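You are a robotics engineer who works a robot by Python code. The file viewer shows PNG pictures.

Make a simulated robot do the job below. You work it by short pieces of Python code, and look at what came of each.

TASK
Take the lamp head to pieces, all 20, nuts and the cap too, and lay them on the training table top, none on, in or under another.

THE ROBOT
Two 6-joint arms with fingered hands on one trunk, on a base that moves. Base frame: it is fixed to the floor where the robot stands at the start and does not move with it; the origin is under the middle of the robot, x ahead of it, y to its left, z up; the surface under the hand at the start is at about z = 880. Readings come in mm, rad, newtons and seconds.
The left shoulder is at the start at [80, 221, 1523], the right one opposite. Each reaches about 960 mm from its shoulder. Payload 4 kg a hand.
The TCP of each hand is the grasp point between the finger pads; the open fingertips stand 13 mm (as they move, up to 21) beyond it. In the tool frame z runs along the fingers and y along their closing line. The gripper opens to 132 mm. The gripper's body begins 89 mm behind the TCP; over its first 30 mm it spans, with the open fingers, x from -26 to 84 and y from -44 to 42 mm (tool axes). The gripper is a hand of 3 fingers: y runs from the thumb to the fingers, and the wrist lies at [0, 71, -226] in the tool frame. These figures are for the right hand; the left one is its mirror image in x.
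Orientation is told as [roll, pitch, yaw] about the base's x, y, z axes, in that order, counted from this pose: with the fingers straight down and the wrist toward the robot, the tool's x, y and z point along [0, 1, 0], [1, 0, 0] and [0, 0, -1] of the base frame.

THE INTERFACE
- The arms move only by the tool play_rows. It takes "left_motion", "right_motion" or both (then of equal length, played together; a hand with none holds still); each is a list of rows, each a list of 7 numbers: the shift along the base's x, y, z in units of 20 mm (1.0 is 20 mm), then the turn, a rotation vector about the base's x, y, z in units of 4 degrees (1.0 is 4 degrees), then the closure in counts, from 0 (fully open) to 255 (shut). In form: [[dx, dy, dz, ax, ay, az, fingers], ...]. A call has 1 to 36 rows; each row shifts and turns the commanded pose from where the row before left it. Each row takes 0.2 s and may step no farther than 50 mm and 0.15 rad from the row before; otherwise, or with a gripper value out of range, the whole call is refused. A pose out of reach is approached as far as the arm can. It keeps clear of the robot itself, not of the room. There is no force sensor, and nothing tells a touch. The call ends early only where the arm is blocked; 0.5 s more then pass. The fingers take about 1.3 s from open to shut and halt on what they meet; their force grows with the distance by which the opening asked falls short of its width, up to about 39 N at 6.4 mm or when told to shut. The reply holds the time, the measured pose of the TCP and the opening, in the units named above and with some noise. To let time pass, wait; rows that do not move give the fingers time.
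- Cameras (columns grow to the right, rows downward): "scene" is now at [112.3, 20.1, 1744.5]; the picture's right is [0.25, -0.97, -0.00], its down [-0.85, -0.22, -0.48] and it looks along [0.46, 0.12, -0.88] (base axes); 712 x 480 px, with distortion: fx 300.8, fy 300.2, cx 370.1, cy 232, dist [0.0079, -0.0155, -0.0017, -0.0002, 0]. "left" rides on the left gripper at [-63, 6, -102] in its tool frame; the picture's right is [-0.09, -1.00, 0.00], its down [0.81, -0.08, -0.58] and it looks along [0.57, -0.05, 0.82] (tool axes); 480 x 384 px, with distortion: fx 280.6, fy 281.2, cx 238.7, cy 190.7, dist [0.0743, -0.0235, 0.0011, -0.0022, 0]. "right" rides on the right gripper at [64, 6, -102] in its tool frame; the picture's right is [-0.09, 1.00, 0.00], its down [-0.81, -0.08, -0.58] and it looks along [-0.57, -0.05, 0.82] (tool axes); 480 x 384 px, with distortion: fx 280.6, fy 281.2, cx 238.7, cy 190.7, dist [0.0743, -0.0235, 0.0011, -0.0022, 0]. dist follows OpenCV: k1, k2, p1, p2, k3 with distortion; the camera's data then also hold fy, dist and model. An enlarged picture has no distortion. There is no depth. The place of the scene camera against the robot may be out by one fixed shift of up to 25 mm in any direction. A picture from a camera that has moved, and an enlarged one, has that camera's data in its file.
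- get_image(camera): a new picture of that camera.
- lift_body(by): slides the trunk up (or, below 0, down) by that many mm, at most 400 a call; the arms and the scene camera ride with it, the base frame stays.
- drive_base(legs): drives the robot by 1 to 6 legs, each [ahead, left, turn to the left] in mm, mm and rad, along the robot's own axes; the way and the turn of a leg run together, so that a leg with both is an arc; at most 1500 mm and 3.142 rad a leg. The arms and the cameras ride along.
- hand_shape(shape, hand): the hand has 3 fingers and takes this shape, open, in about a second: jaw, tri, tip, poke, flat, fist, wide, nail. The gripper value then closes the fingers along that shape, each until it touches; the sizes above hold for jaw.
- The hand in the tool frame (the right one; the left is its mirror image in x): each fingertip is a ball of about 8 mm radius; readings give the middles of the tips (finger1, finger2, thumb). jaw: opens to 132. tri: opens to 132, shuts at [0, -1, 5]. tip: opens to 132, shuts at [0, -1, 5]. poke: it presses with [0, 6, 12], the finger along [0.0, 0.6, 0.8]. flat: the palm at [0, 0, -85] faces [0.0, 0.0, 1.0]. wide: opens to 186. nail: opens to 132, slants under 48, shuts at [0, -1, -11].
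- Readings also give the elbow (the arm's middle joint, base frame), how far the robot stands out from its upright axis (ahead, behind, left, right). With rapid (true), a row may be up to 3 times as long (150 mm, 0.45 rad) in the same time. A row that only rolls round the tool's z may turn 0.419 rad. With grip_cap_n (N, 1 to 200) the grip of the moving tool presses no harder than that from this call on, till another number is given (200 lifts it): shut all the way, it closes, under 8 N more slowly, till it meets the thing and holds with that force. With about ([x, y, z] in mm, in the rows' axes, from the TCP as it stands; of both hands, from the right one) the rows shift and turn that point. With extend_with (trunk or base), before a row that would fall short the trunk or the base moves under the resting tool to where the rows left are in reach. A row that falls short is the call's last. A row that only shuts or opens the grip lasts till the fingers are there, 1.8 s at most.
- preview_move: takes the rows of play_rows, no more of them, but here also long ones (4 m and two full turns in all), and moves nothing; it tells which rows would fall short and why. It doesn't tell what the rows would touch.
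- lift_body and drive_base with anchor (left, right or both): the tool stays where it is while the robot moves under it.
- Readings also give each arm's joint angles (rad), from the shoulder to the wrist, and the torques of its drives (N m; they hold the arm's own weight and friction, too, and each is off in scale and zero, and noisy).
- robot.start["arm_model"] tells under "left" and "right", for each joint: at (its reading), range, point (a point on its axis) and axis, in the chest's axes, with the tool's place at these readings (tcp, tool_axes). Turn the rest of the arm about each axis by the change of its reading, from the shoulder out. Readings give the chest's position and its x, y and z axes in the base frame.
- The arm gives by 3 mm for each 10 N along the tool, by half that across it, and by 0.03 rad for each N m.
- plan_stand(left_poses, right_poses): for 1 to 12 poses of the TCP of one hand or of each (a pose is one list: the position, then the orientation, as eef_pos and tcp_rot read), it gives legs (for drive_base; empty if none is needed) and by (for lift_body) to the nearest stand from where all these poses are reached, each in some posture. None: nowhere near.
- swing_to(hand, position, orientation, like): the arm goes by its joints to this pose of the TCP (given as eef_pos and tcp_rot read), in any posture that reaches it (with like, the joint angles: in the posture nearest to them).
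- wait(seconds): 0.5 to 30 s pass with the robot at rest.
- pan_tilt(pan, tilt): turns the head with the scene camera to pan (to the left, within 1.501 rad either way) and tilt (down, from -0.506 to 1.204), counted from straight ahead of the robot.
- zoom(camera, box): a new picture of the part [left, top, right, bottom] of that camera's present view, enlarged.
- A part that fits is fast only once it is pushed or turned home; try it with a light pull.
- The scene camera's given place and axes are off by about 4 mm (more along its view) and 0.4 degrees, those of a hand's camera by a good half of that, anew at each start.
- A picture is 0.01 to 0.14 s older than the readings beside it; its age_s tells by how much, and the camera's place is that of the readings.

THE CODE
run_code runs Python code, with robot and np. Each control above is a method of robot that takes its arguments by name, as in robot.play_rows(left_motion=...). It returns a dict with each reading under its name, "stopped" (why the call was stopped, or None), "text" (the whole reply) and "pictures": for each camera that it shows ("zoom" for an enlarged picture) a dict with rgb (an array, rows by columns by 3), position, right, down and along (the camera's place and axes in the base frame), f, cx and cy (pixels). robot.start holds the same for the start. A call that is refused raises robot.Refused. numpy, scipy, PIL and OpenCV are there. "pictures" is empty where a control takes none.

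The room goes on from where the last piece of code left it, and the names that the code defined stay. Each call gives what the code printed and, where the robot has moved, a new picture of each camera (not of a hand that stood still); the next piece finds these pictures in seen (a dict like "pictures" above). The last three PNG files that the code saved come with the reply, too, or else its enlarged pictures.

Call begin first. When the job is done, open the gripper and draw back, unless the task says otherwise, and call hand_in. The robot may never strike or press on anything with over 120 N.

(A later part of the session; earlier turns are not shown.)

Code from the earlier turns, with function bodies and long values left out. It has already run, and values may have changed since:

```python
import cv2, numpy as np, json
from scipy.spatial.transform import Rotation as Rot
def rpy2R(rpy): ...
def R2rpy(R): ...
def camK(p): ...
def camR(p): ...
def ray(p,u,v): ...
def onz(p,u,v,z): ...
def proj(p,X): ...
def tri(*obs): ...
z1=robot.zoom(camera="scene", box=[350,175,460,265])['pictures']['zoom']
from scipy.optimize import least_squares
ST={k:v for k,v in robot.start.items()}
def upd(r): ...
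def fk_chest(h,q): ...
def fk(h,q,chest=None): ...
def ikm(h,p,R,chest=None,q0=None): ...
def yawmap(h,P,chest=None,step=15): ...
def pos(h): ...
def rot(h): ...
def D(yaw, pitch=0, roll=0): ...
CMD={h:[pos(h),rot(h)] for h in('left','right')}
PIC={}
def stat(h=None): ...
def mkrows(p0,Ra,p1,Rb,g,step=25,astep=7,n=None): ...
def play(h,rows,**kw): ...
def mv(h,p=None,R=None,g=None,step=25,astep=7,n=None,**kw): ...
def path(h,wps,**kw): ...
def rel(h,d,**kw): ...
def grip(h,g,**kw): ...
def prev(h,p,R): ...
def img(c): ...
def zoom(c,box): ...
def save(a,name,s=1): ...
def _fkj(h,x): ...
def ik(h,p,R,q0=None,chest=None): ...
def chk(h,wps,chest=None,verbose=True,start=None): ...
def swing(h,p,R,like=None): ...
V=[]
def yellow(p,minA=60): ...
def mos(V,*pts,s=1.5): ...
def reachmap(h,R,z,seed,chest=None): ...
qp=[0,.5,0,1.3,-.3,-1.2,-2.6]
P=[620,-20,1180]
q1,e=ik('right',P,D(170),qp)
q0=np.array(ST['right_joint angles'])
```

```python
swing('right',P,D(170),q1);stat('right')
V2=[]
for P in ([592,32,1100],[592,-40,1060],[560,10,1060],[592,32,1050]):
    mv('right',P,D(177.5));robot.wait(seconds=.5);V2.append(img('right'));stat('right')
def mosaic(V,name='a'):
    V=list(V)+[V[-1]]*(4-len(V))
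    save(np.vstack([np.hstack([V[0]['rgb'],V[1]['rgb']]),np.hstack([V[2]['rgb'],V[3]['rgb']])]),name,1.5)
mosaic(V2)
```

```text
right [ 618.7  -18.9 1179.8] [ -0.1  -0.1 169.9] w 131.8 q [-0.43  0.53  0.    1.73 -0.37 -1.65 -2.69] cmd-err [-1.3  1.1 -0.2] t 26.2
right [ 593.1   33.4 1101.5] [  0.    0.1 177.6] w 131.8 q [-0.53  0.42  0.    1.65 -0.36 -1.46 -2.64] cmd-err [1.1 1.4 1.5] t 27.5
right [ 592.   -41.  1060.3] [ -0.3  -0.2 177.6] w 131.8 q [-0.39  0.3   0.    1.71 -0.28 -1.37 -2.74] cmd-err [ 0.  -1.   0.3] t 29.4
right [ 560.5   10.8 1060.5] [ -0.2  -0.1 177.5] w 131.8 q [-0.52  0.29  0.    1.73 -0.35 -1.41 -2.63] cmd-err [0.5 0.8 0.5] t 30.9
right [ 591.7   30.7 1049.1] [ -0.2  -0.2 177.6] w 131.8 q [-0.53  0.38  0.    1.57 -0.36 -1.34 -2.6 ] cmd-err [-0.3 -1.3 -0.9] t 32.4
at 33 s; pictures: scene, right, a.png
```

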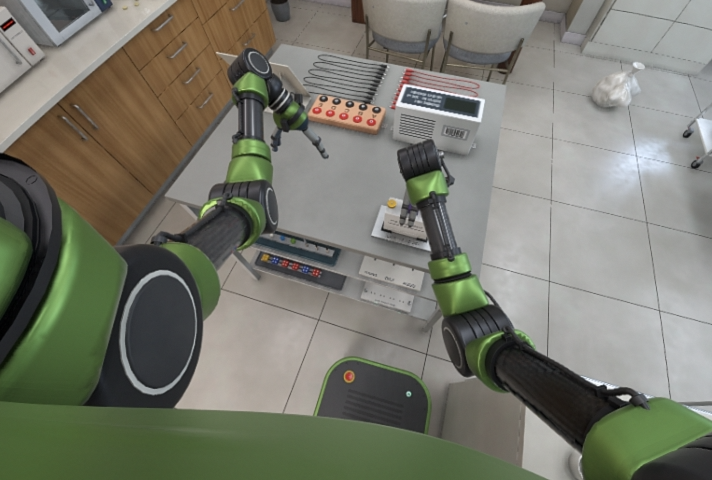

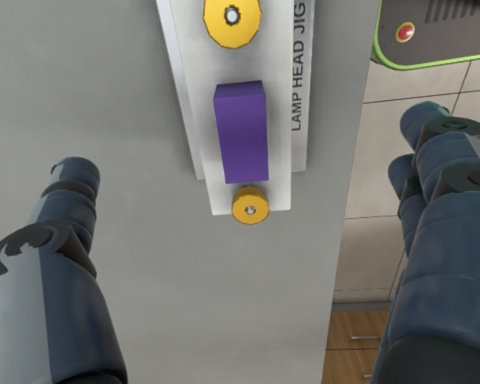

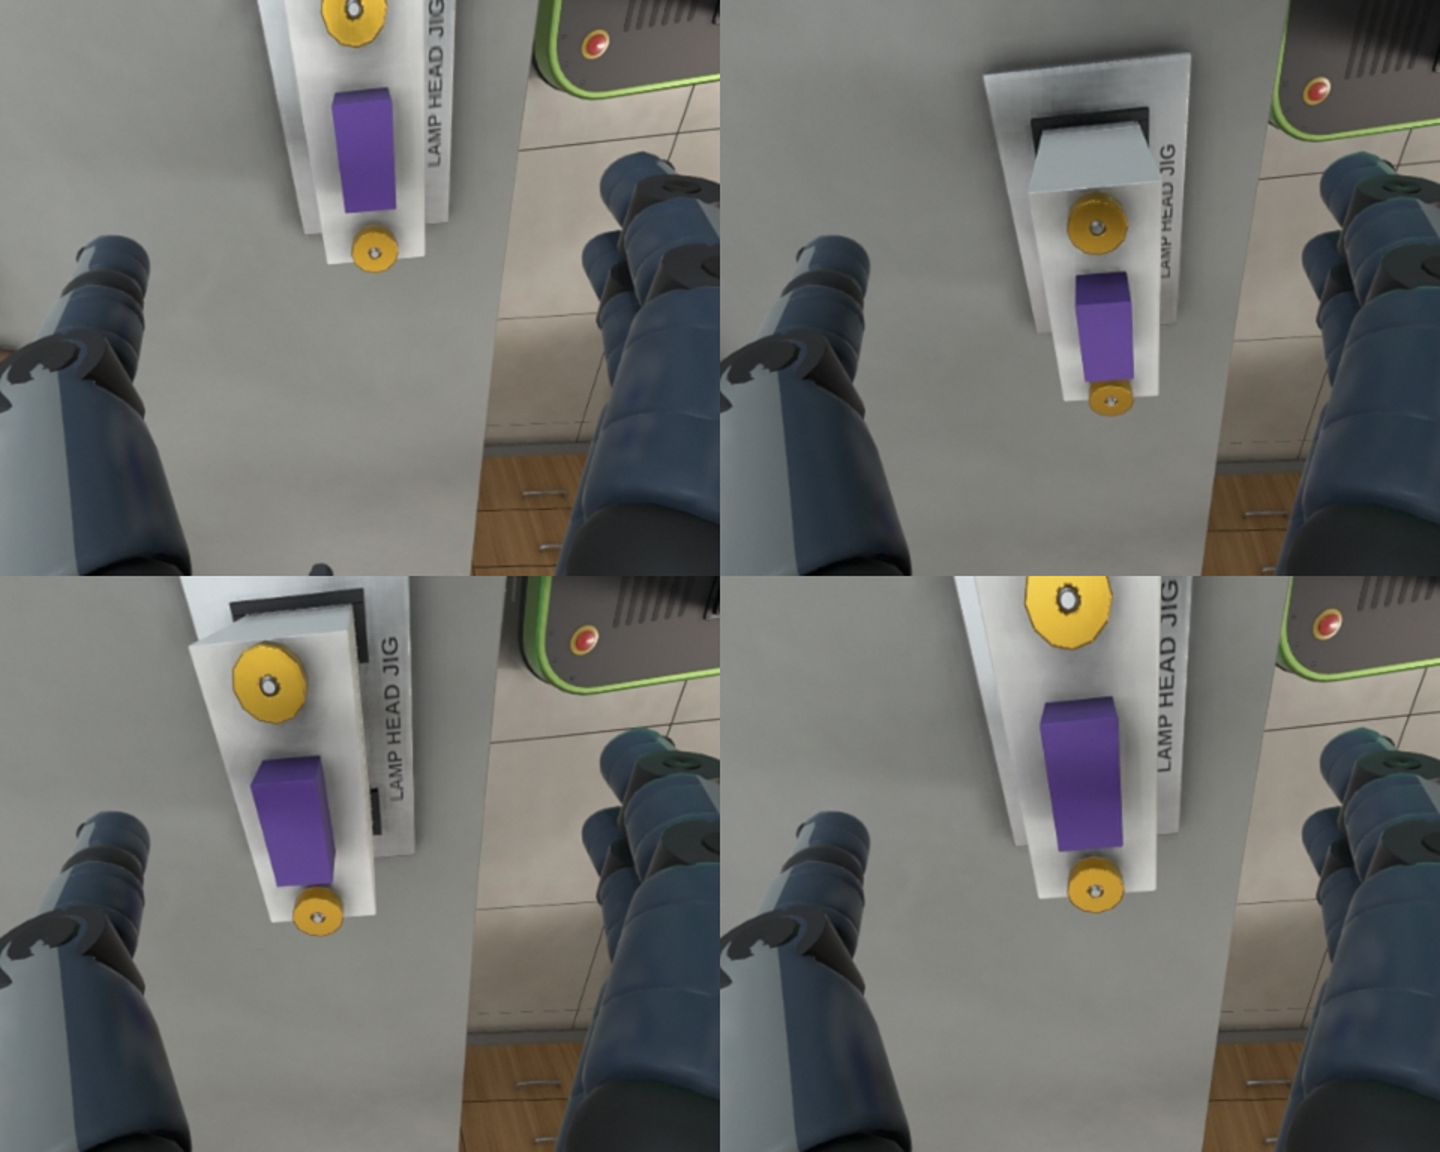

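```python
def mobs(V,*pts,s=1.5):
    return [(V[int(x//(480*s))+2*int(y//(384*s))],(x%(480*s)+.5)/s-.5,(y%(384*s)+.5)/s-.5) for x,y in pts]
OBS=dict(
 studL=mobs(V,(261,251),(938,117),(71,822),(1135,792))+mobs(V2,(375,253),(1111,401),(318,917),(1095,891)),
 studR=mobs(V,(466,241),(1202,103),(309,814))+mobs(V2,(354,8),(1097,227),(269,687),(1068,600)),
 hFL=mobs(V,(233,191),(898,33),(33,753),(1105,721))+mobs(V2,(327,264),(1063,401),(272,922),(1039,898)),
 hFR=mobs(V,(491,177),(1235,15),(332,741),(1422,701))+mobs(V2,(1029,193),(190,646)),
 hNL=mobs(V,(254,281),(935,174),(1108,830))+mobs(V2,(425,257),(1158,395),(376,914),(1156,890)),
 hNR=mobs(V,(479,272),(1216,160),(341,846))+mobs(V2,(1161,181),(355,628)),
 cFL=mobs(V,(1004,86),(1209,767))+mobs(V2,(345,212),(1085,381),(277,886),(1058,851)),
 cNL=mobs(V,(319,278),(1012,152),(1206,822))+mobs(V2,(396,209),(1133,378),(331,883),(1123,847)),
 cFR=mobs(V2,(332,103),(1076,304),(251,786),(1041,724)),
 cNR=mobs(V,(409,275),(1129,147),(247,850))+mobs(V2,(392,99),(1131,300),(322,781),(1117,719)),
 jFL=mobs(V,(213,91),(60,645),(1045,620))+mobs(V2,(303,235),(1036,333),(1015,845)),
 jFR=mobs(V,(509,74),(389,631),(1390,594))+mobs(V2,(984,75)),
 jNL=mobs(V2,(448,221),(1176,322),(414,853),(1178,832)),
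)
def corr(p,c):
    q=dict(p);R=camR(p);q['position']=np.array(p['position'])+R@c[:3];R2=R@Rot.from_rotvec(c[3:6]).as_matrix()
    q['right'],q['down'],q['along']=R2.T;return q
def bundle(OBS):
    ks=list(OBS);X0=np.array([tri(*OBS[k])[0] for k in ks])
    def f(x):
        c=np.r_[x[:3],x[3:6]/100];X=x[6:].reshape(-1,3);r=[]
        for k,Xk in zip(ks,X):
            for p,u,v in OBS[k]: r+=list(proj(corr(p,c),Xk)[0]-[u,v])
        return np.r_[r,x[:3]/2,x[3:6]/.4]
    s=least_squares(f,np.r_[np.zeros(6),X0.ravel()],loss='soft_l1')
    print('rms',np.sqrt(np.mean(s.fun**2)),'c',s.x[:3],np.degrees(s.x[3:6]/100))
    for k,Xk in zip(ks,s.x[6:].reshape(-1,3)):print(k,Xk)
    return np.r_[s.x[:3],s.x[3:6]/100]
CAL={'right':bundle(OBS)}
```

```text
rms 0.7871111364190442 c [-0.65  0.73  0.46] [-0.35 -0.34 -0.21]
studL [ 592.78   89.25 1005.68]
studR [ 588.36  -20.71 1004.21]
hFL [621.93 100.5  992.48]
hFR [616.38 -34.66 990.63]
hNL [564.6 102.8 992.5]
hNR [558.39 -32.71 990.03]
cFL [ 604.14   58.41 1015.77]
cNL [ 579.64   58.95 1017.12]
cFR [ 601.5     9.17 1016.91]
cNR [ 576.7    11.06 1015.25]
jFL [653.08 129.63 894.15]
jFR [645.4  -67.54 890.9 ]
jNL [535.29 134.47 893.1 ]
at 33 s; pictures: none, as the robot has not moved
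```

```python
def C(p,h='right'): return corr(p,CAL[h]) if h in CAL else p
def gw(w): return int(np.clip(round(255*(1-w/132)),0,255))
def settle(h,tgt=None,tol=.5,n=2):
    tgt=CMD[h][0].copy() if tgt is None else np.array(tgt,float)
    for i in range(n):
        upd(robot.wait(seconds=.5));e=tgt-pos(h)
        if np.linalg.norm(e)<tol:break
        rel(h,e,n=1)
    return tgt-pos(h)
CX=np.array([590.5,34.3]);YAW=177.7
mv('right',[*CX,1045],D(YAW),g=gw(50));grip('right',gw(50));stat('right');print(ST['right_fingertips'])
mv('right',[*CX,1009],step=10);print(settle('right'));stat('right')
a=img('right')
grip('right',255,grip_cap_n=20);stat('right');print(ST['right_fingertips'])
b=img('right');save(np.hstack([a['rgb'],b['rgb']]),'a',1.5)
```

```text
right [ 589.8   34.9 1044.2] [ -0.2  -0.2 177.6] w 42.3 q [-0.53  0.37  0.    1.56 -0.37 -1.33 -2.59] cmd-err [-0.7  0.6 -0.8] t 34.8
[[12.0, 28.6, 4.7], [-12.2, 28.8, 4.2], [-0.3, -26.5, 3.3]]
[0.4 0.5 1.4]
right [ 590.1   33.8 1007.6] [ -0.2  -0.2 177.6] w 49.1 q [-0.53  0.35  0.    1.48 -0.38 -1.24 -2.55] cmd-err [ 0.7 -0.1 -1.2] t 38.3
right [ 590.1   33.8 1007.4] [ -0.2  -0.2 177.6] w 38.7 q [-0.53  0.35  0.    1.48 -0.38 -1.24 -2.55] cmd-err [ 0.7 -0.1 -1.4] t 39.3
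[[11.4, 28.6, 5.0], [-12.0, 29.4, 4.6], [-0.1, -27.1, 3.9]]
at 39 s; pictures: scene, right, a.png
```

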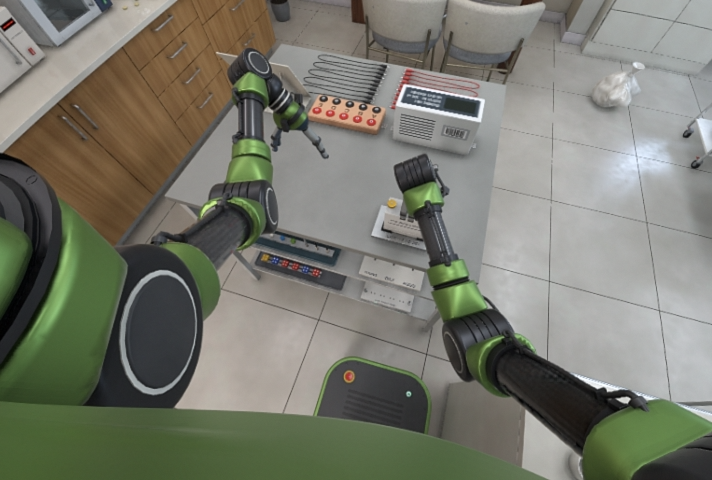

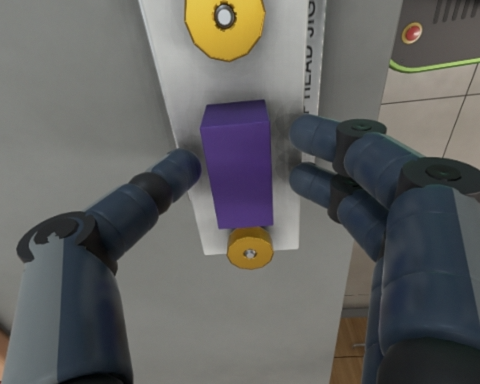

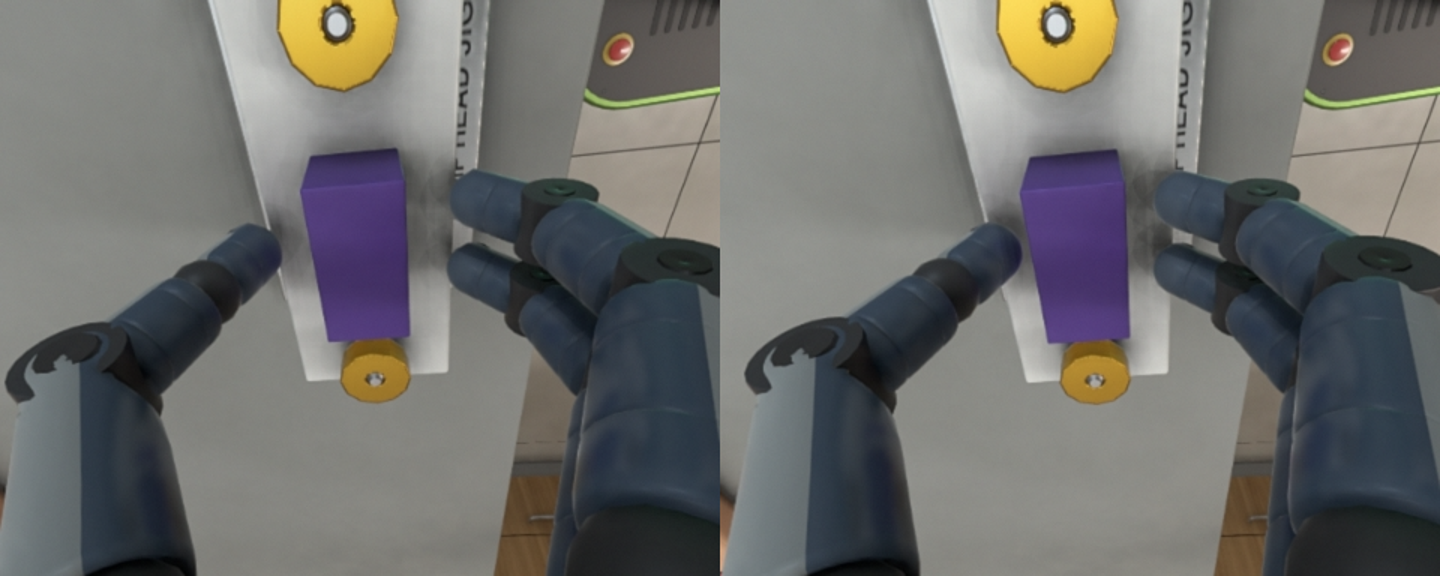

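```python
for i in range(3):
    r=upd(robot.wait(seconds=.5));stat('right');print(ST['right_fingertips'])
save(img('right'),'a',1.5)
```

```text
right [ 590.1   33.8 1007.4] [ -0.2  -0.2 177.6] w 38.7 q [-0.53  0.36  0.    1.48 -0.38 -1.24 -2.55] cmd-err [ 0.7 -0.1 -1.4] t 39.8
[[11.4, 28.6, 5.0], [-12.0, 29.4, 4.6], [-0.1, -26.5, 4.1]]
right [ 590.1   33.8 1007.4] [ -0.2  -0.2 177.6] w 38.7 q [-0.53  0.35  0.    1.48 -0.38 -1.24 -2.55] cmd-err [ 0.7 -0.1 -1.4] t 40.3
[[11.4, 28.6, 5.0], [-12.0, 29.4, 4.6], [-0.1, -26.5, 4.1]]
right [ 590.1   33.8 1007.4] [ -0.2  -0.2 177.6] w 38.7 q [-0.53  0.35  0.    1.48 -0.38 -1.24 -2.55] cmd-err [ 0.7 -0.1 -1.4] t 40.8
[[11.4, 28.6, 5.0], [-12.0, 29.4, 4.6], [-0.1, -26.5, 4.1]]
at 41 s; pictures: scene, a.png
```

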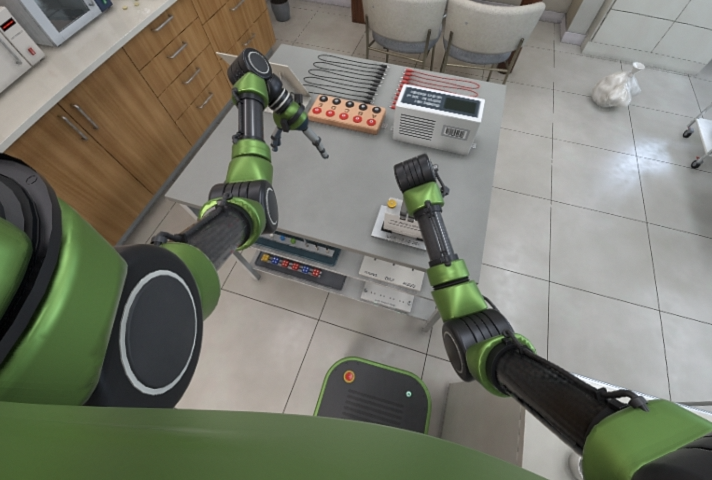

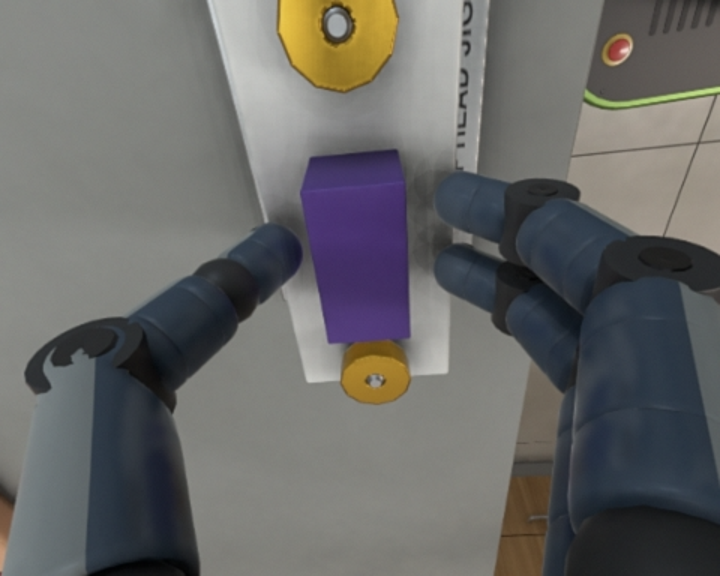

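```python
def tips(h): return pos(h)+np.array(ST[h+'_fingertips'])@rot(h).T
def overlay(p,pts,name='a',s=2,r=None):
    a=cv2.resize(np.ascontiguousarray(p['rgb']),None,fx=s,fy=s,interpolation=cv2.INTER_CUBIC)
    for X in np.atleast_2d(pts):
        u,v=(proj(p,X)[0]+.5)*s-.5
        cv2.drawMarker(a,(int(round(u)),int(round(v))),(255,0,0),cv2.MARKER_CROSS,8,1)
        if r: cv2.circle(a,(int(round(u)),int(round(v))),int(round(s*p['f']*r/np.linalg.norm(X-p['position']))),(255,255,0),1)
    if name: save(a,name)
    return a
overlay(C(PIC['right']),tips('right'),'b',r=8)
grip('right',gw(50));rel('right',[0,0,5]);robot.wait(seconds=.5)
grip('right',255,grip_cap_n=20);upd(robot.wait(seconds=.7));stat('right');print(ST['right_fingertips'])
overlay(C(img('right')),tips('right'),'a',r=8);
```

```text
right [ 590.2   34.  1013.8] [ -0.2  -0.2 177.6] w 23.5 q [-0.53  0.36  0.    1.49 -0.37 -1.25 -2.56] cmd-err [0.8 0.1 0. ] t 46.1
[[11.9, 17.0, 5.3], [-11.6, 17.8, 5.3], [-0.2, -19.4, 3.5]]
at 46 s; pictures: scene, right, b.png, a.png
```

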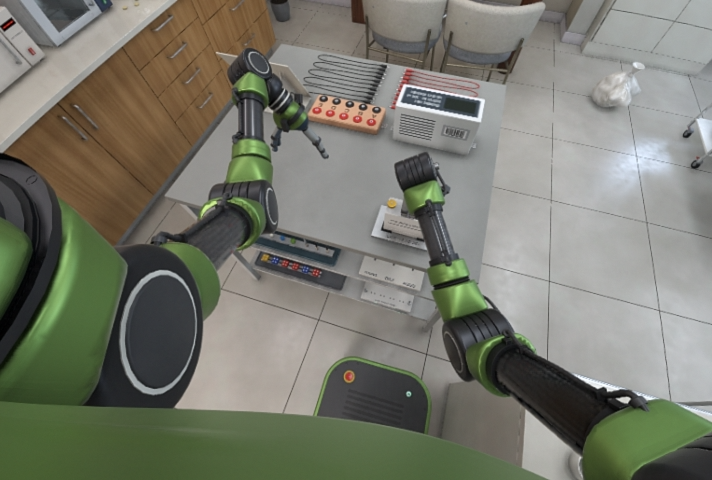

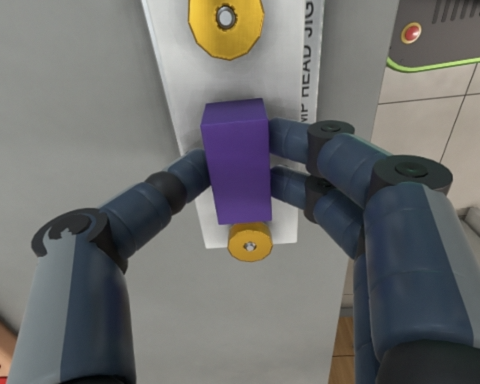

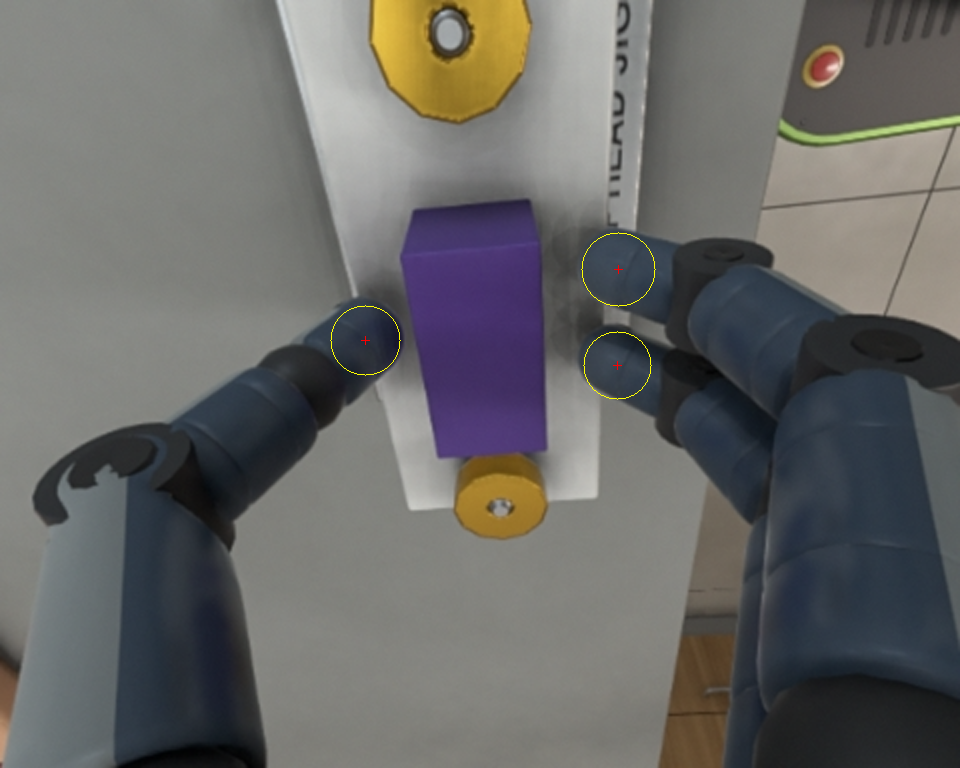

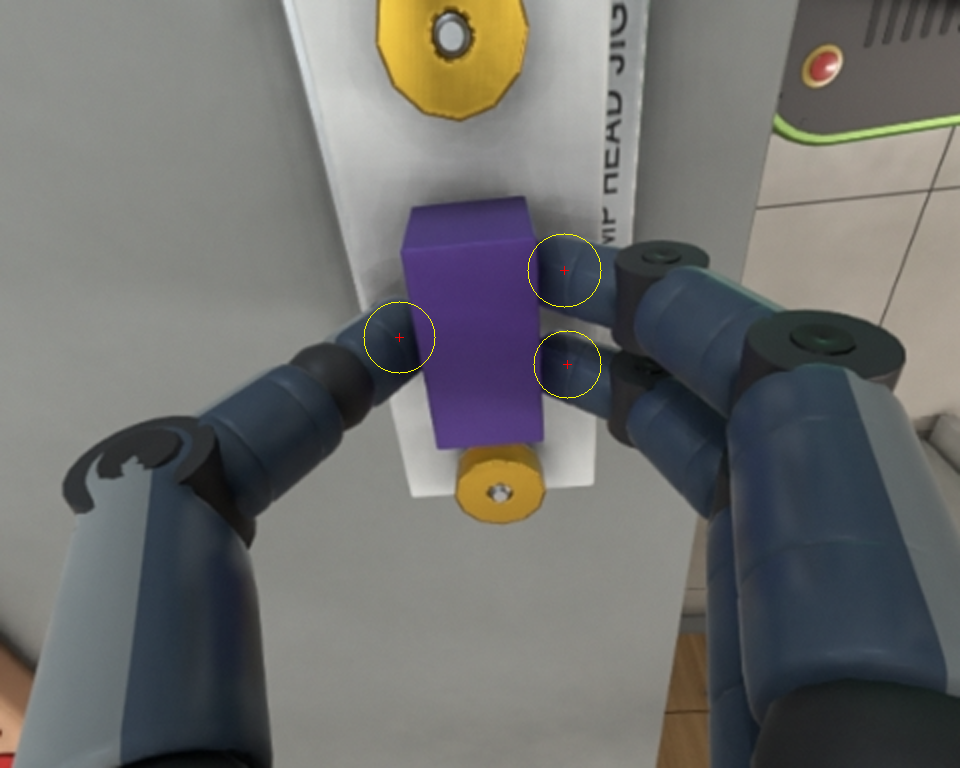

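```python
L=[]
for d in (6,10,24):
    rel('right',[0,0,d],step=2 if d<20 else 4);L.append(img('right'));stat('right')
mosaic(L)
z=zoom('scene',[350,160,470,260])
```

```text
right [ 590.8   34.4 1020.4] [ -0.2  -0.2 177.6] w 23.5 q [-0.53  0.36  0.    1.51 -0.37 -1.27 -2.57] cmd-err [1.4 0.5 0.6] t 47.6
right [ 588.8   33.6 1030.2] [ -0.2  -0.2 177.6] w 23.5 q [-0.53  0.36  0.    1.53 -0.37 -1.29 -2.58] cmd-err [-0.6 -0.3  0.4] t 49.1
right [ 588.9   33.1 1053.7] [ -0.2  -0.2 177.6] w 23.5 q [-0.53  0.38  0.    1.58 -0.36 -1.35 -2.6 ] cmd-err [-0.5 -0.8 -0.1] t 50.7
at 51 s; pictures: scene, right, a.png
```

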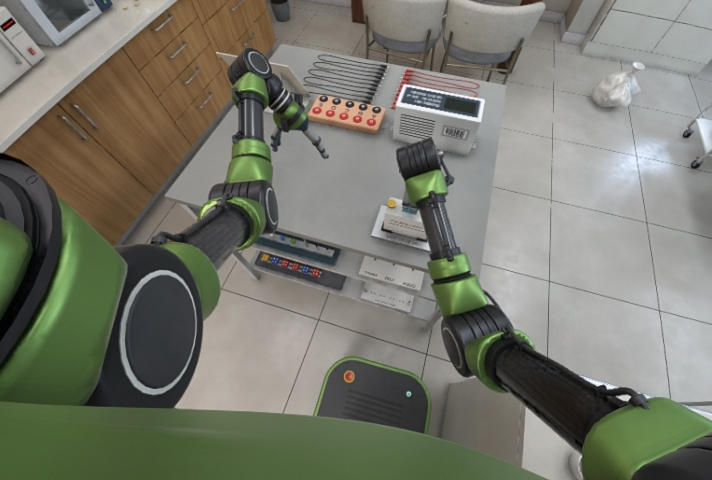

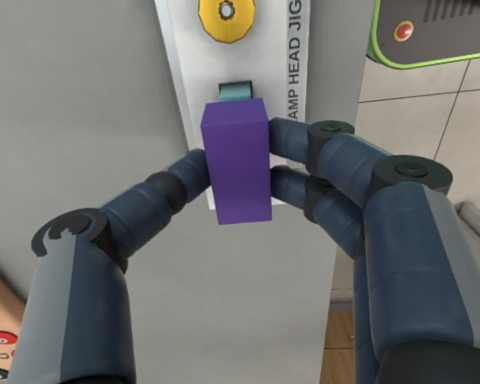

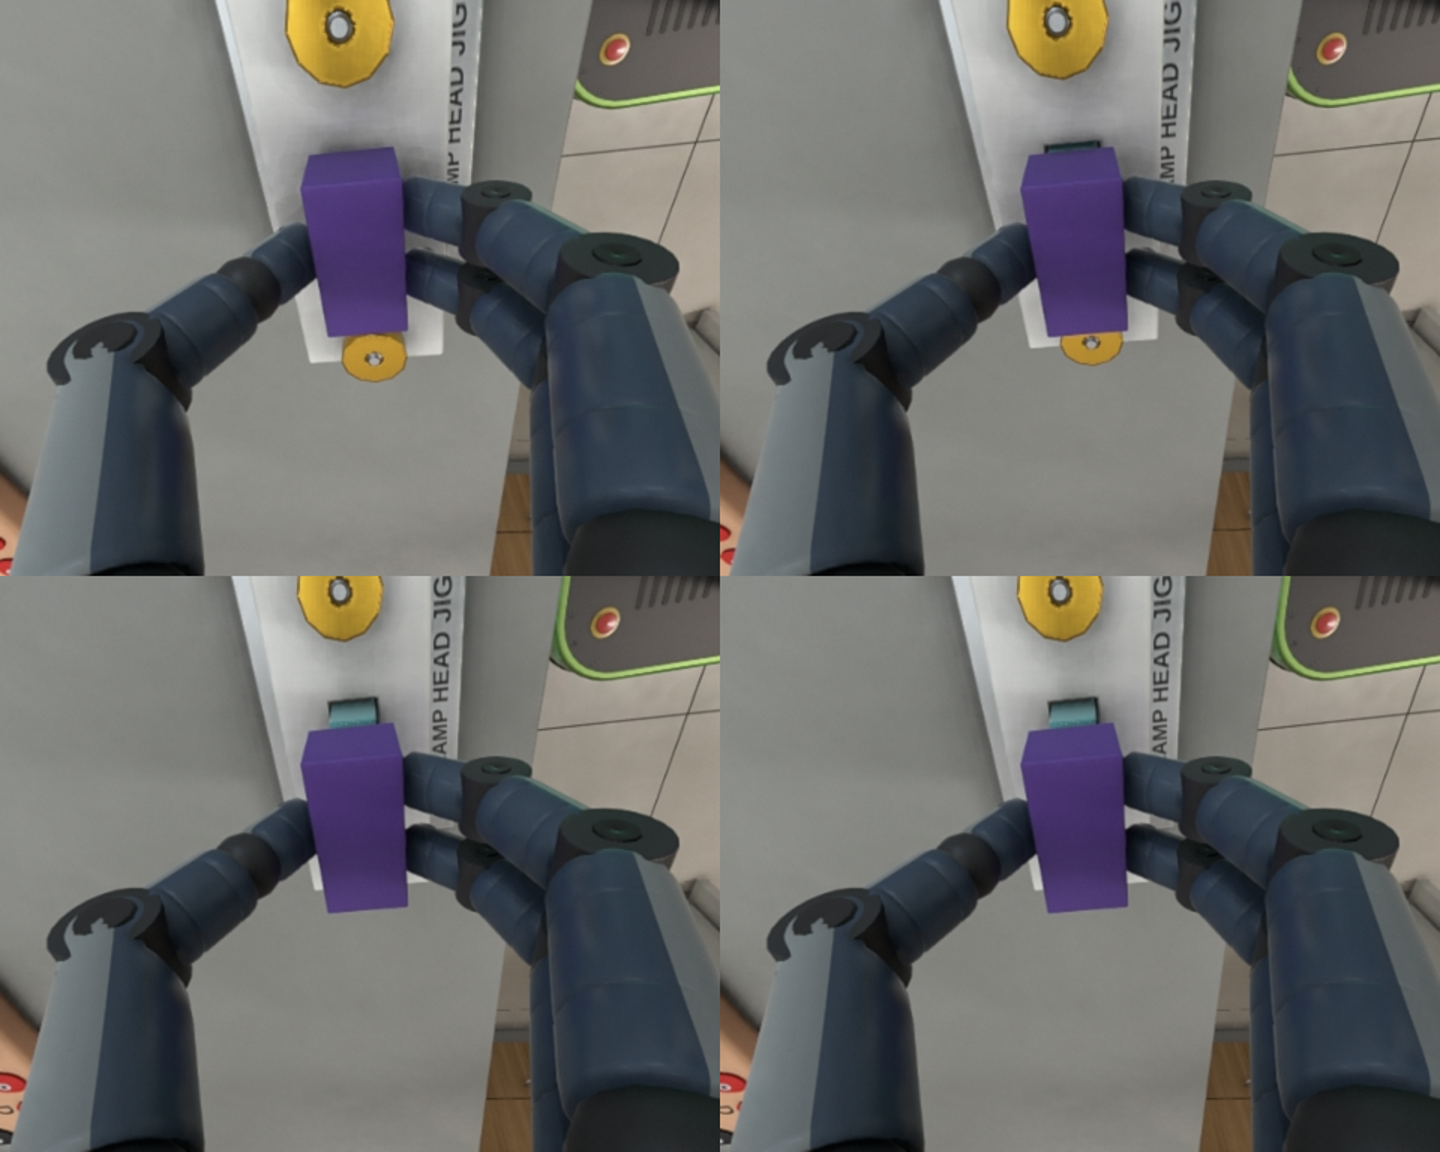

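```python
rel('right',[0,0,30])
c0=np.array(ST['chest position'])
for dz in (-120,-200):
    print(dz);reachmap('right',D(180),895,qp,c0+[0,0,dz]);reachmap('right',D(140),895,qp,c0+[0,0,dz])
    for P in ([588,-21,1010],[593,89,1010],[590,34,1150],[590,34,900]): print(P,yawmap('right',P,c0+[0,0,dz]))
```

```text
-120
right 895 y from 700 to -200
850 ...................
800 ................##.
750 .............#####.
700 ...........#######.
650 ..........########.
600 .........#########.
550 ........##########.
500 ........##########.
right 895 y from 700 to -200
850 ...................
800 ...................
750 ...............####
700 .............######
650 ...........########
600 ..........#########
550 .........##########
500 .........##########
[588, -21, 1010] #.######....0.......#####
[593, 89, 1010] ##.######...0.......#####
[590, 34, 1150] ##.####.....0.........###
[590, 34, 900] ##.#######..0.....#######
-200
right 895 y from 700 to -200
850 ...................
800 ..............###..
750 ............#####..
700 ..........#######..
650 .........########..
600 ........#########..
550 ........##########.
500 .......###########.
right 895 y from 700 to -200
850 ...................
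800 ................###
750 ..............#####
700 ............#######
650 ...........########
600 ..........#########
550 .........##########
500 ........###########
[588, -21, 1010] #..####.....0........####
[593, 89, 1010] ##.#####....0........####
[590, 34, 1150] #..##.......0..........##
[590, 34, 900] ##.######...0.......#####
at 52 s; pictures: scene, right
```

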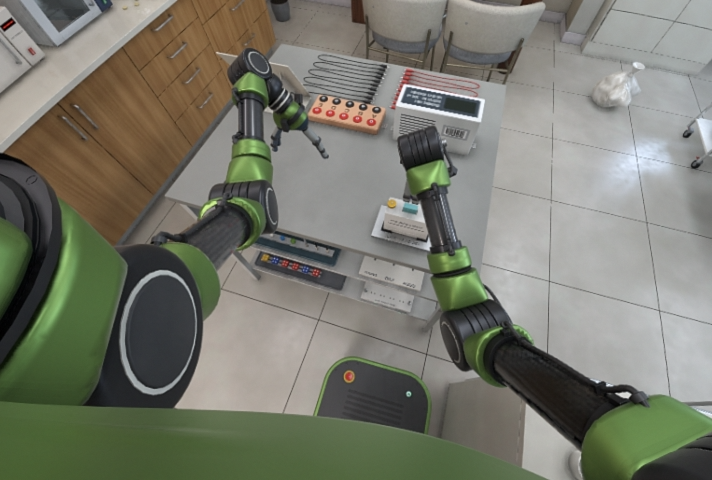

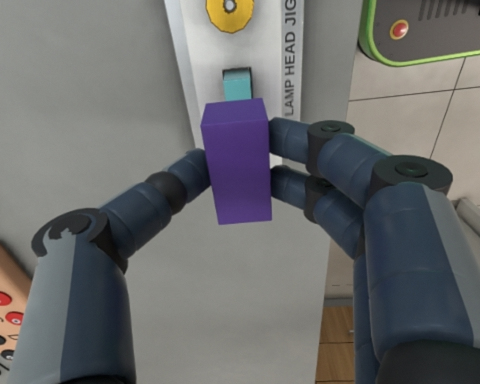

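```python
def body(by,anchor=None):
    kw={} if anchor is None else dict(anchor=anchor)
    r=upd(robot.lift_body(by=float(by),**kw))
    if r['stopped']: print('STOPPED',r['stopped'])
    for h in CMD:
        if anchor not in (h,'both'): CMD[h][0]=CMD[h][0]+[0,0,by]
    return r
mv('right',[700,-120,1150])
rel('left',[0,60,0])
body(-130);stat()
w=[dict(p=[770,-140,1000]),dict(p=[770,-140,912],step=15)]
if chk('right',w):
    path('right',w);stat('right')
    for i in range(7):
        rel('right',[0,0,-2]);upd(robot.wait(seconds=.5));print(CMD['right'][0],pos('right'),ST['right_joint torques'],ST['right_fingertips'][0])
```

```text
left [657.4 440.4 951. ] [ 0.   0.2 90. ] w 131.6 q [ 0.47  0.81  0.    0.92  0.68 -1.99  1.3 ] cmd-err [-2.6  0.4  1. ] t 57.0
right [ 699.7 -118.9 1020.8] [ -0.2  -0.2 177.6] w 24.0 q [-0.19  0.59  0.    1.52 -0.15 -1.43 -2.94] cmd-err [-0.3  1.1  0.8] t 57.0
chk [ 770. -140. 1000.] [-0.13  0.77  0.    1.12 -0.12 -1.21 -2.97] 0.0
chk [ 770. -140.  912.] [-0.13  0.74  0.    0.92 -0.13 -0.98 -2.93] 0.0
right [ 769.8 -138.6  910.9] [ -0.2  -0.2 177.6] w 23.9 q [-0.14  0.73  0.    0.96 -0.13 -0.99 -2.93] cmd-err [-0.2  1.4 -1.1] t 59.5
[ 770. -140.  910.] [ 769.4 -138.4  908.7] [0.15, 26.44, -2.55, 7.17, 0.15, 0.72, -0.06] [12.8, 15.5, 4.1]
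[ 770. -140.  908.] [ 769.4 -138.9  907.8] [-0.21, 26.23, -2.56, 7.28, 0.11, 0.73, -0.02] [12.8, 15.5, 4.1]
[ 770. -140.  906.] [ 770.9 -138.4  904.4] [0.51, 26.48, -2.48, 6.85, 0.1, 0.71, -0.06] [12.8, 15.5, 4.1]
[ 770. -140.  904.] [ 770.6 -139.   903.9] [-0.01, 26.09, -2.28, 7.04, 0.13, 0.68, -0.07] [12.8, 15.5, 4.1]
[ 770. -140.  902.] [ 770.  -138.1  902.5] [0.06, 26.57, -2.62, 6.98, 0.13, 0.7, -0.03] [12.8, 15.5, 4.1]
[ 770. -140.  900.] [ 769.8 -138.6  899.5] [0.1, 26.52, -2.51, 7.06, 0.13, 0.77, -0.05] [12.8, 15.5, 4.1]
[ 770. -140.  898.] [ 771.4 -137.6  897. ] [0.24, 26.05, -2.68, 7.34, 0.16, 0.7, -0.07] [12.8, 15.5, 4.1]
at 67 s; pictures: scene, right, left
```

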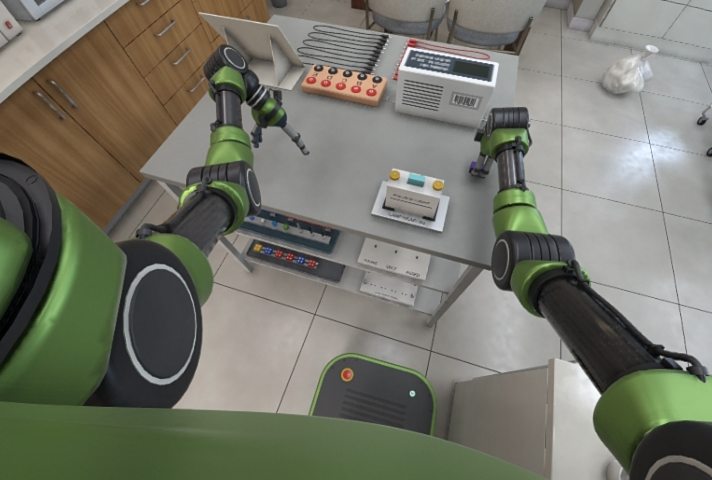

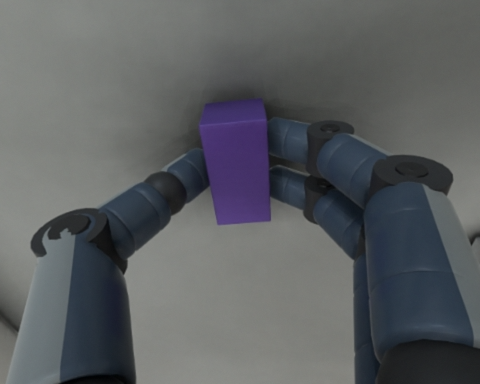

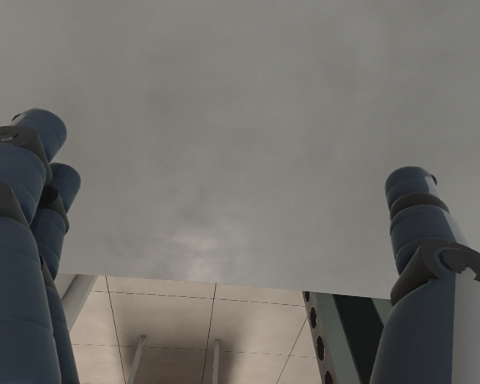

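```python
def tq(h): return np.array(ST[h+'_joint torques'])
def touch(h,maxd,step=1.5,thr=1.3,verbose=True):
    base=[tq(h)[1]];d=0
    while d<maxd-1e-6:
        rel(h,[0,0,-step]);d+=step;t=tq(h)
        if verbose: print(round(CMD[h][0][2],1),pos(h),t[[1,3,5]],ST[h+'_width'])
        if t[1]<np.median(base)-thr: return True
        base.append(t[1])
    return False
print(touch('right',9))
```

```text
896.5 [ 769.5 -138.4  897.1] [25.52  5.98  0.67] 23.9
895.0 [ 769.4 -138.4  897.1] [25.19  5.71  0.6 ] 24.0
893.5 [ 769.4 -138.4  896.9] [22.99  4.68  0.5 ] 24.0
True
at 68 s; pictures: scene
```

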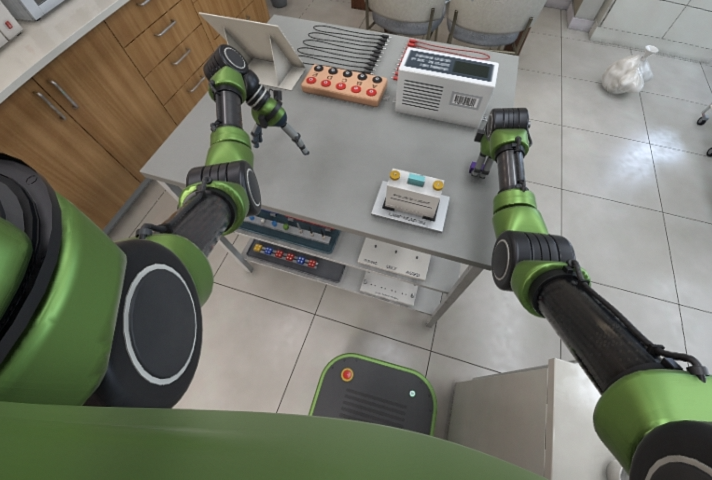

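```python
rel('right',[0,0,3]);grip('right',gw(55));robot.wait(seconds=.5)
rel('right',[0,0,50],step=12);a=img('right')
path('right',[dict(p=[720,-100,1080]),dict(p=[590,-40,1070])]);robot.wait(seconds=.5)
V3=[a,img('right')]
mv('right',[588.4,-20.7,1040]);robot.wait(seconds=.5);V3.append(img('right'));stat('right')
mosaic(V3)
zoom('right',[140,40,340,200]);
```

```text
right [ 587.9  -18.1 1038.4] [ -0.2  -0.2 177.6] w 54.5 q [-0.44  0.44  0.    1.84 -0.3  -1.64 -2.78] cmd-err [-0.5  2.6 -1.6] t 76.7
at 77 s; pictures: scene, right, a.png
```

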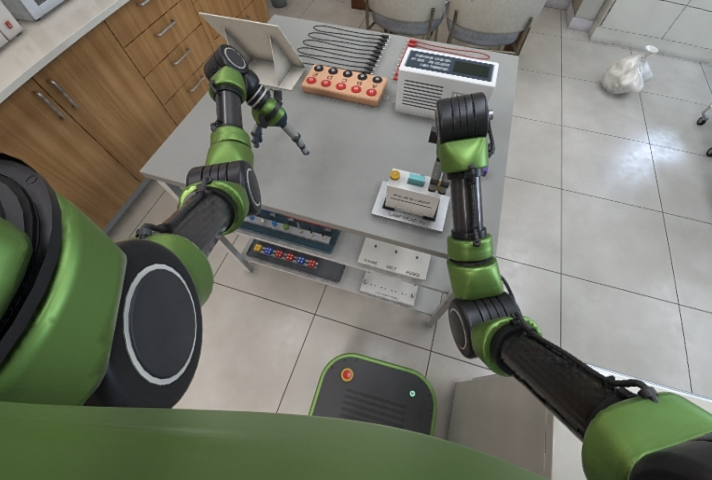

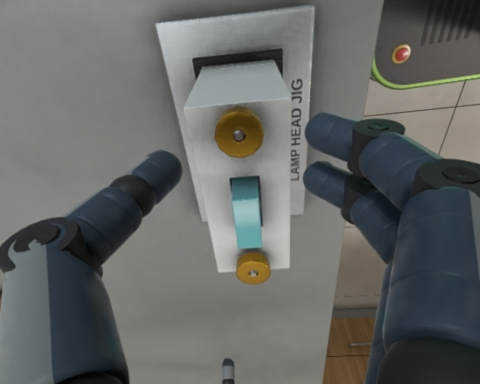

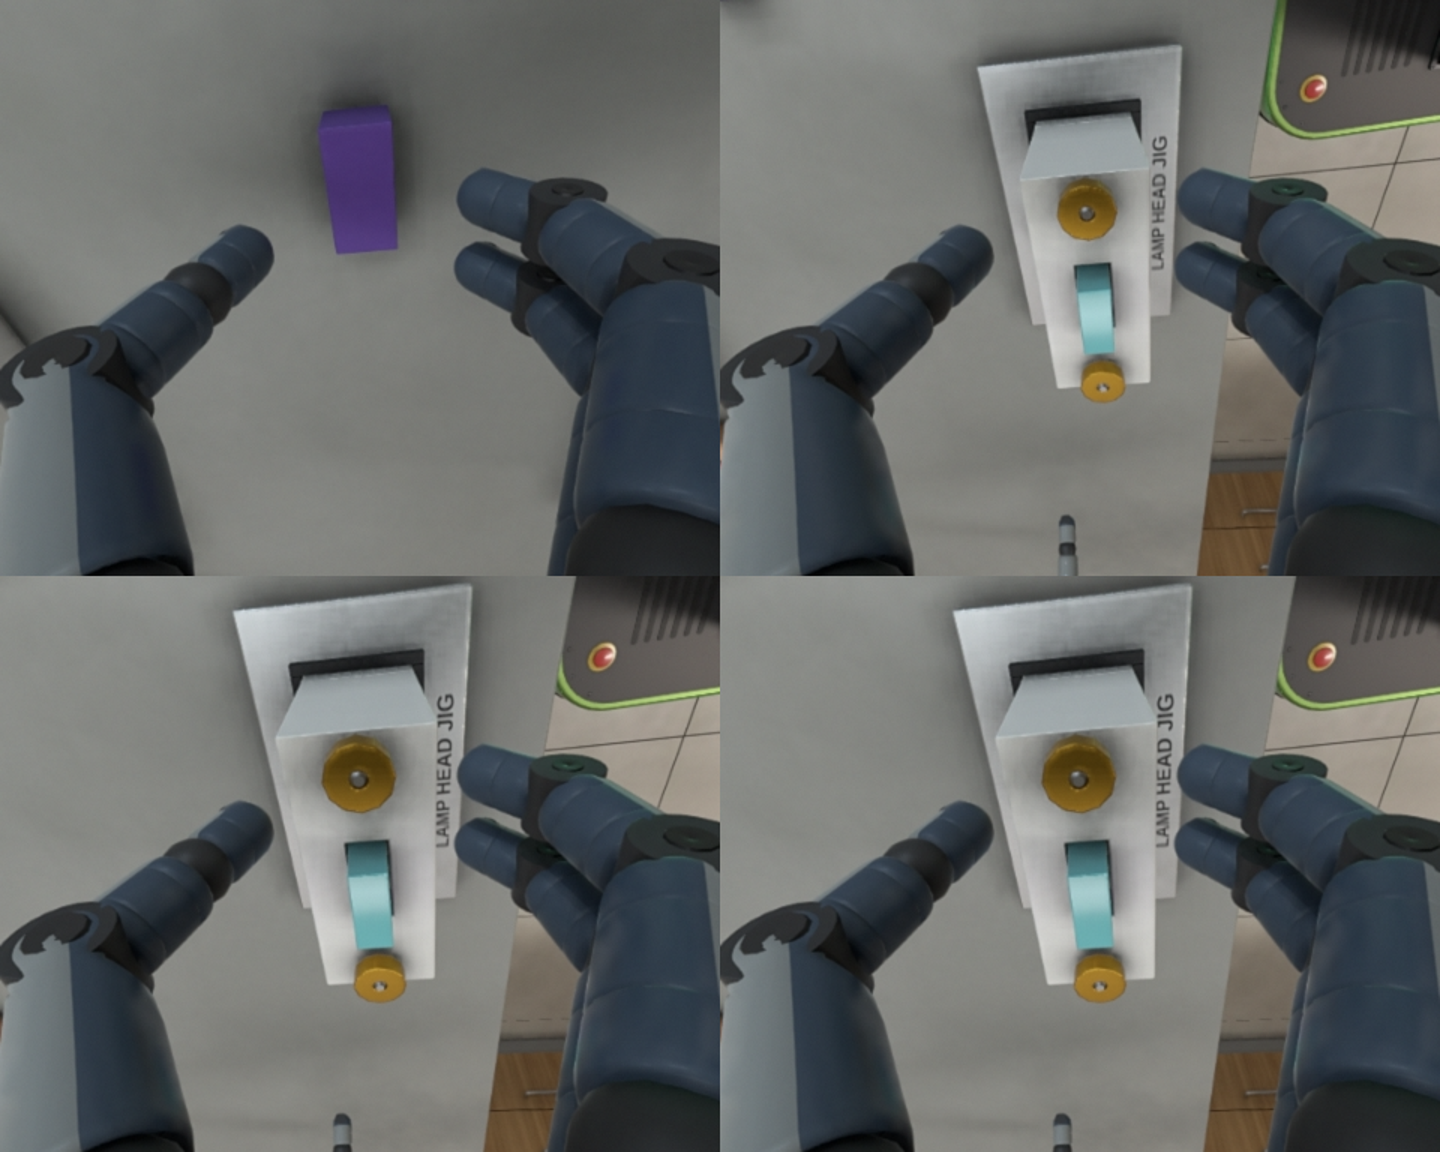

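```python
CAMT={'left':(np.array([-63,6,-102.]),np.array([[-.09,-1,0],[.81,-.08,-.58],[.57,-.05,.82]]).T),
      'right':(np.array([64,6,-102.]),np.array([[-.09,1,0],[-.81,-.08,-.58],[-.57,-.05,.82]]).T)}
def ortho(M): U,_,Vt=np.linalg.svd(M);return U@Vt
def lookat(h,cam,tgt,roll=0):
    a=np.array(tgt,float)-cam;a/=np.linalg.norm(a)
    dn=np.array([0,0,1.])-a*a[2];dn/=np.linalg.norm(dn)   # picture upside down
    rt=np.cross(dn,a);Rc=np.array([rt,dn,a]).T@Rot.from_euler('z',roll,degrees=True).as_matrix()
    R=Rc@ortho(CAMT[h][1]).T
    return np.array(cam,float)-R@CAMT[h][0],R
for cam in ([800,330,1060],[760,360,1060],[720,380,1060],[760,360,1100]):
    p,R=lookat('left',np.array(cam,float),[590,34,980]);print(p,np.degrees(R2rpy(R)),chk('left',[dict(p=CMD['left'][0]+[0,0,30]),dict(p=p,R=R)]))
```

```text
chk [660. 440. 980.] [ 0.46  0.85  0.    0.93  0.69 -2.02  1.34] 0.014
chk [ 733.52  235.55 1027.31] [ 0.26  1.18  0.    0.24  1.01 -1.51  2.34] 0.155
[ 733.52  235.55 1027.31] [ 42.25   3.67 140.83] False
chk [660. 440. 980.] [ 0.46  0.85  0.    0.93  0.69 -2.02  1.34] 0.014
chk [ 706.94  257.31 1027.62] [ 0.31  0.95  0.    0.68  1.02 -1.55  2.56] 0.0
[ 706.94  257.31 1027.62] [ 42.41   3.68 148.66] False
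chk [660. 440. 980.] [ 0.46  0.85  0.    0.93  0.69 -2.02  1.34] 0.014
chk [ 679.74  271.61 1027.75] [ 0.36  0.77  0.    1.02  1.01 -1.58  2.74] 0.0
[ 679.74  271.61 1027.75] [ 42.47   3.68 155.61] False
chk [660. 440. 980.] [ 0.46  0.85  0.    0.93  0.69 -2.02  1.34] 0.014
chk [ 708.72  260.74 1056.11] [ 0.3   0.91  0.    0.89  0.94 -1.6   2.64] 0.0
[ 708.72  260.74 1056.11] [ 36.61   3.28 148.3 ] False
at 77 s; pictures: none, as the robot has not moved
```

```python
p,R=lookat('left',np.array([760,360,1060.]),[590,34,980])
w=[dict(p=[665,420,952],R=D(105,0,8)),dict(p=[690,340,1010],R=D(130,0,25)),dict(p=p,R=R)]
if chk('left',w): path('left',w)
robot.wait(seconds=.5);stat()
def zat(cam,X,half,c=None):
    p=img(cam);u,v=proj(C(p,cam),X)[0];H,Wd=p['rgb'].shape[:2];hh=half*H/Wd
    u=np.clip(u,half,Wd-half);v=np.clip(v,hh,H-hh)
    return zoom(cam,[u-half,v-hh,u+half,v+hh])
za=zat('left',[590,34,1000],55);zb=zat('left',[590,34,950],90)
```

```text
chk [665. 420. 952.] [ 0.43  0.88  0.    0.77  0.69 -1.85  1.58] 0.0
chk [ 690.  340. 1010.] [ 0.35  1.    0.    0.66  0.81 -1.72  2.18] 0.0
chk [ 706.94  257.31 1027.62] [ 0.31  0.95  0.    0.68  1.02 -1.55  2.56] 0.0
left [ 704.8  255.3 1028.5] [ 42.5   3.6 148.7] w 131.6 q [ 0.32  0.91  0.    0.77  1.02 -1.58  2.6 ] cmd-err [-2.1 -2.   0.9] t 80.2
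right [ 587.8  -18.1 1038.4] [ -0.2  -0.2 177.6] w 54.5 q [-0.44  0.44  0.    1.84 -0.3  -1.64 -2.78] cmd-err [-0.6  2.6 -1.6] t 80.2
at 81 s; pictures: scene, left, 112_zoom.png, 114_zoom.png
```

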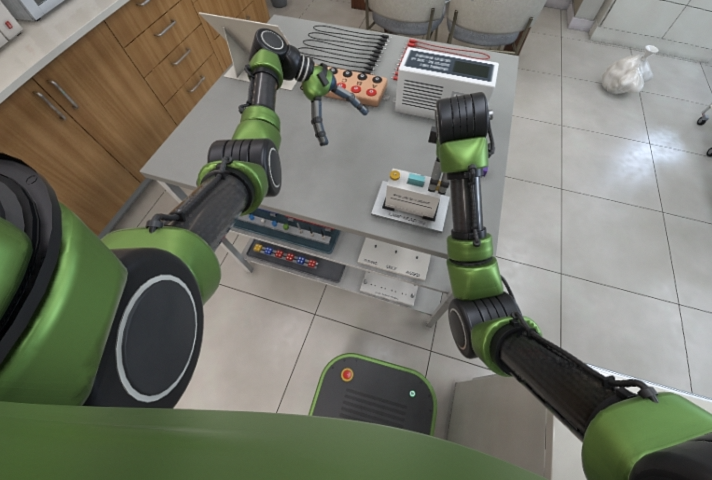

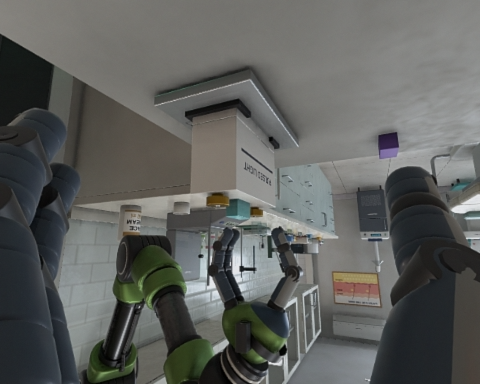

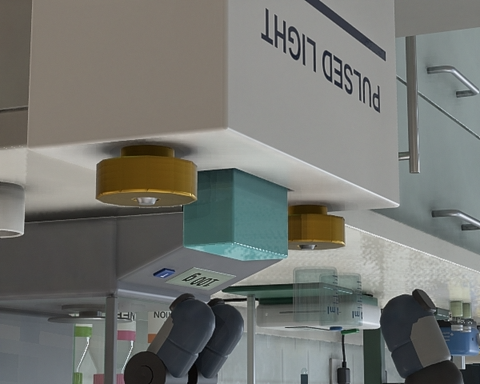

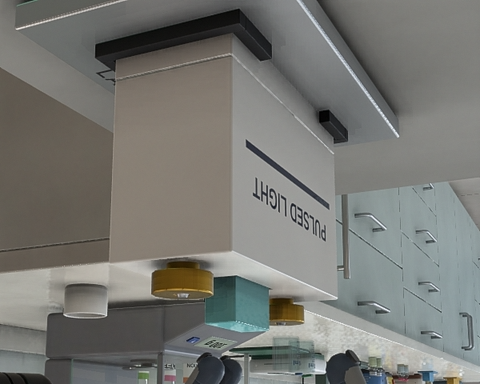

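```python
def zon(p,u,v,xy):
    o,w=ray(p,u,v);s=np.dot(np.array(xy)-o[:2],w[:2])/np.dot(w[:2],w[:2]);X=o+s*w
    return X, round(float(np.linalg.norm(X[:2]-xy)),1)
SL=np.array([592.8,89.2]);SR=np.array([588.4,-20.7])
for n,(u,v) in dict(discL_top=(96,197),discR_top=(197,198),discL_bot=(97,164),discR_bot=(197,165),collarL=(120,149),stud=(146,203)).items(): print(n,zon(za,u,v,SL))
print('housing corner',zon(za,226,128,[621.9,100.5]),zon(za,398,206,[616.4,-34.7]))
print('hous bottom',zon(zb,232,54,[621.9,100.5]))
print('jig top', zon(zb,400,137,[645.4,-67.5]))
print(tips('right'))
overlay(za,tips('right'),'a',r=8);
```

```text
discL_top (array([ 580.38,   97.59, 1009.67]), 15.0)
discR_top (array([ 602.45,   83.79, 1009.55]), 11.1)
discL_bot (array([ 580.4 ,   97.56, 1001.02]), 15.0)
discR_bot (array([ 602.38,   83.83, 1000.85]), 11.0)
collarL (array([585.16,  94.15, 996.87]), 9.1)
stud (array([ 591.  ,   90.31, 1010.96]), 2.1)
housing corner (array([620.21, 101.39, 996.24]), 1.9) (array([614.77, -34.11, 996.09]), 1.7)
hous bottom (array([620.29, 101.35, 911.79]), 1.8)
jig top (array([645.67, -67.57, 895.09]), 0.3)
[[ 552.39  -28.99 1033.37]
 [ 553.45   -4.01 1033.74]
 [ 623.77  -19.42 1034.79]]
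at 81 s; pictures: a.png
```

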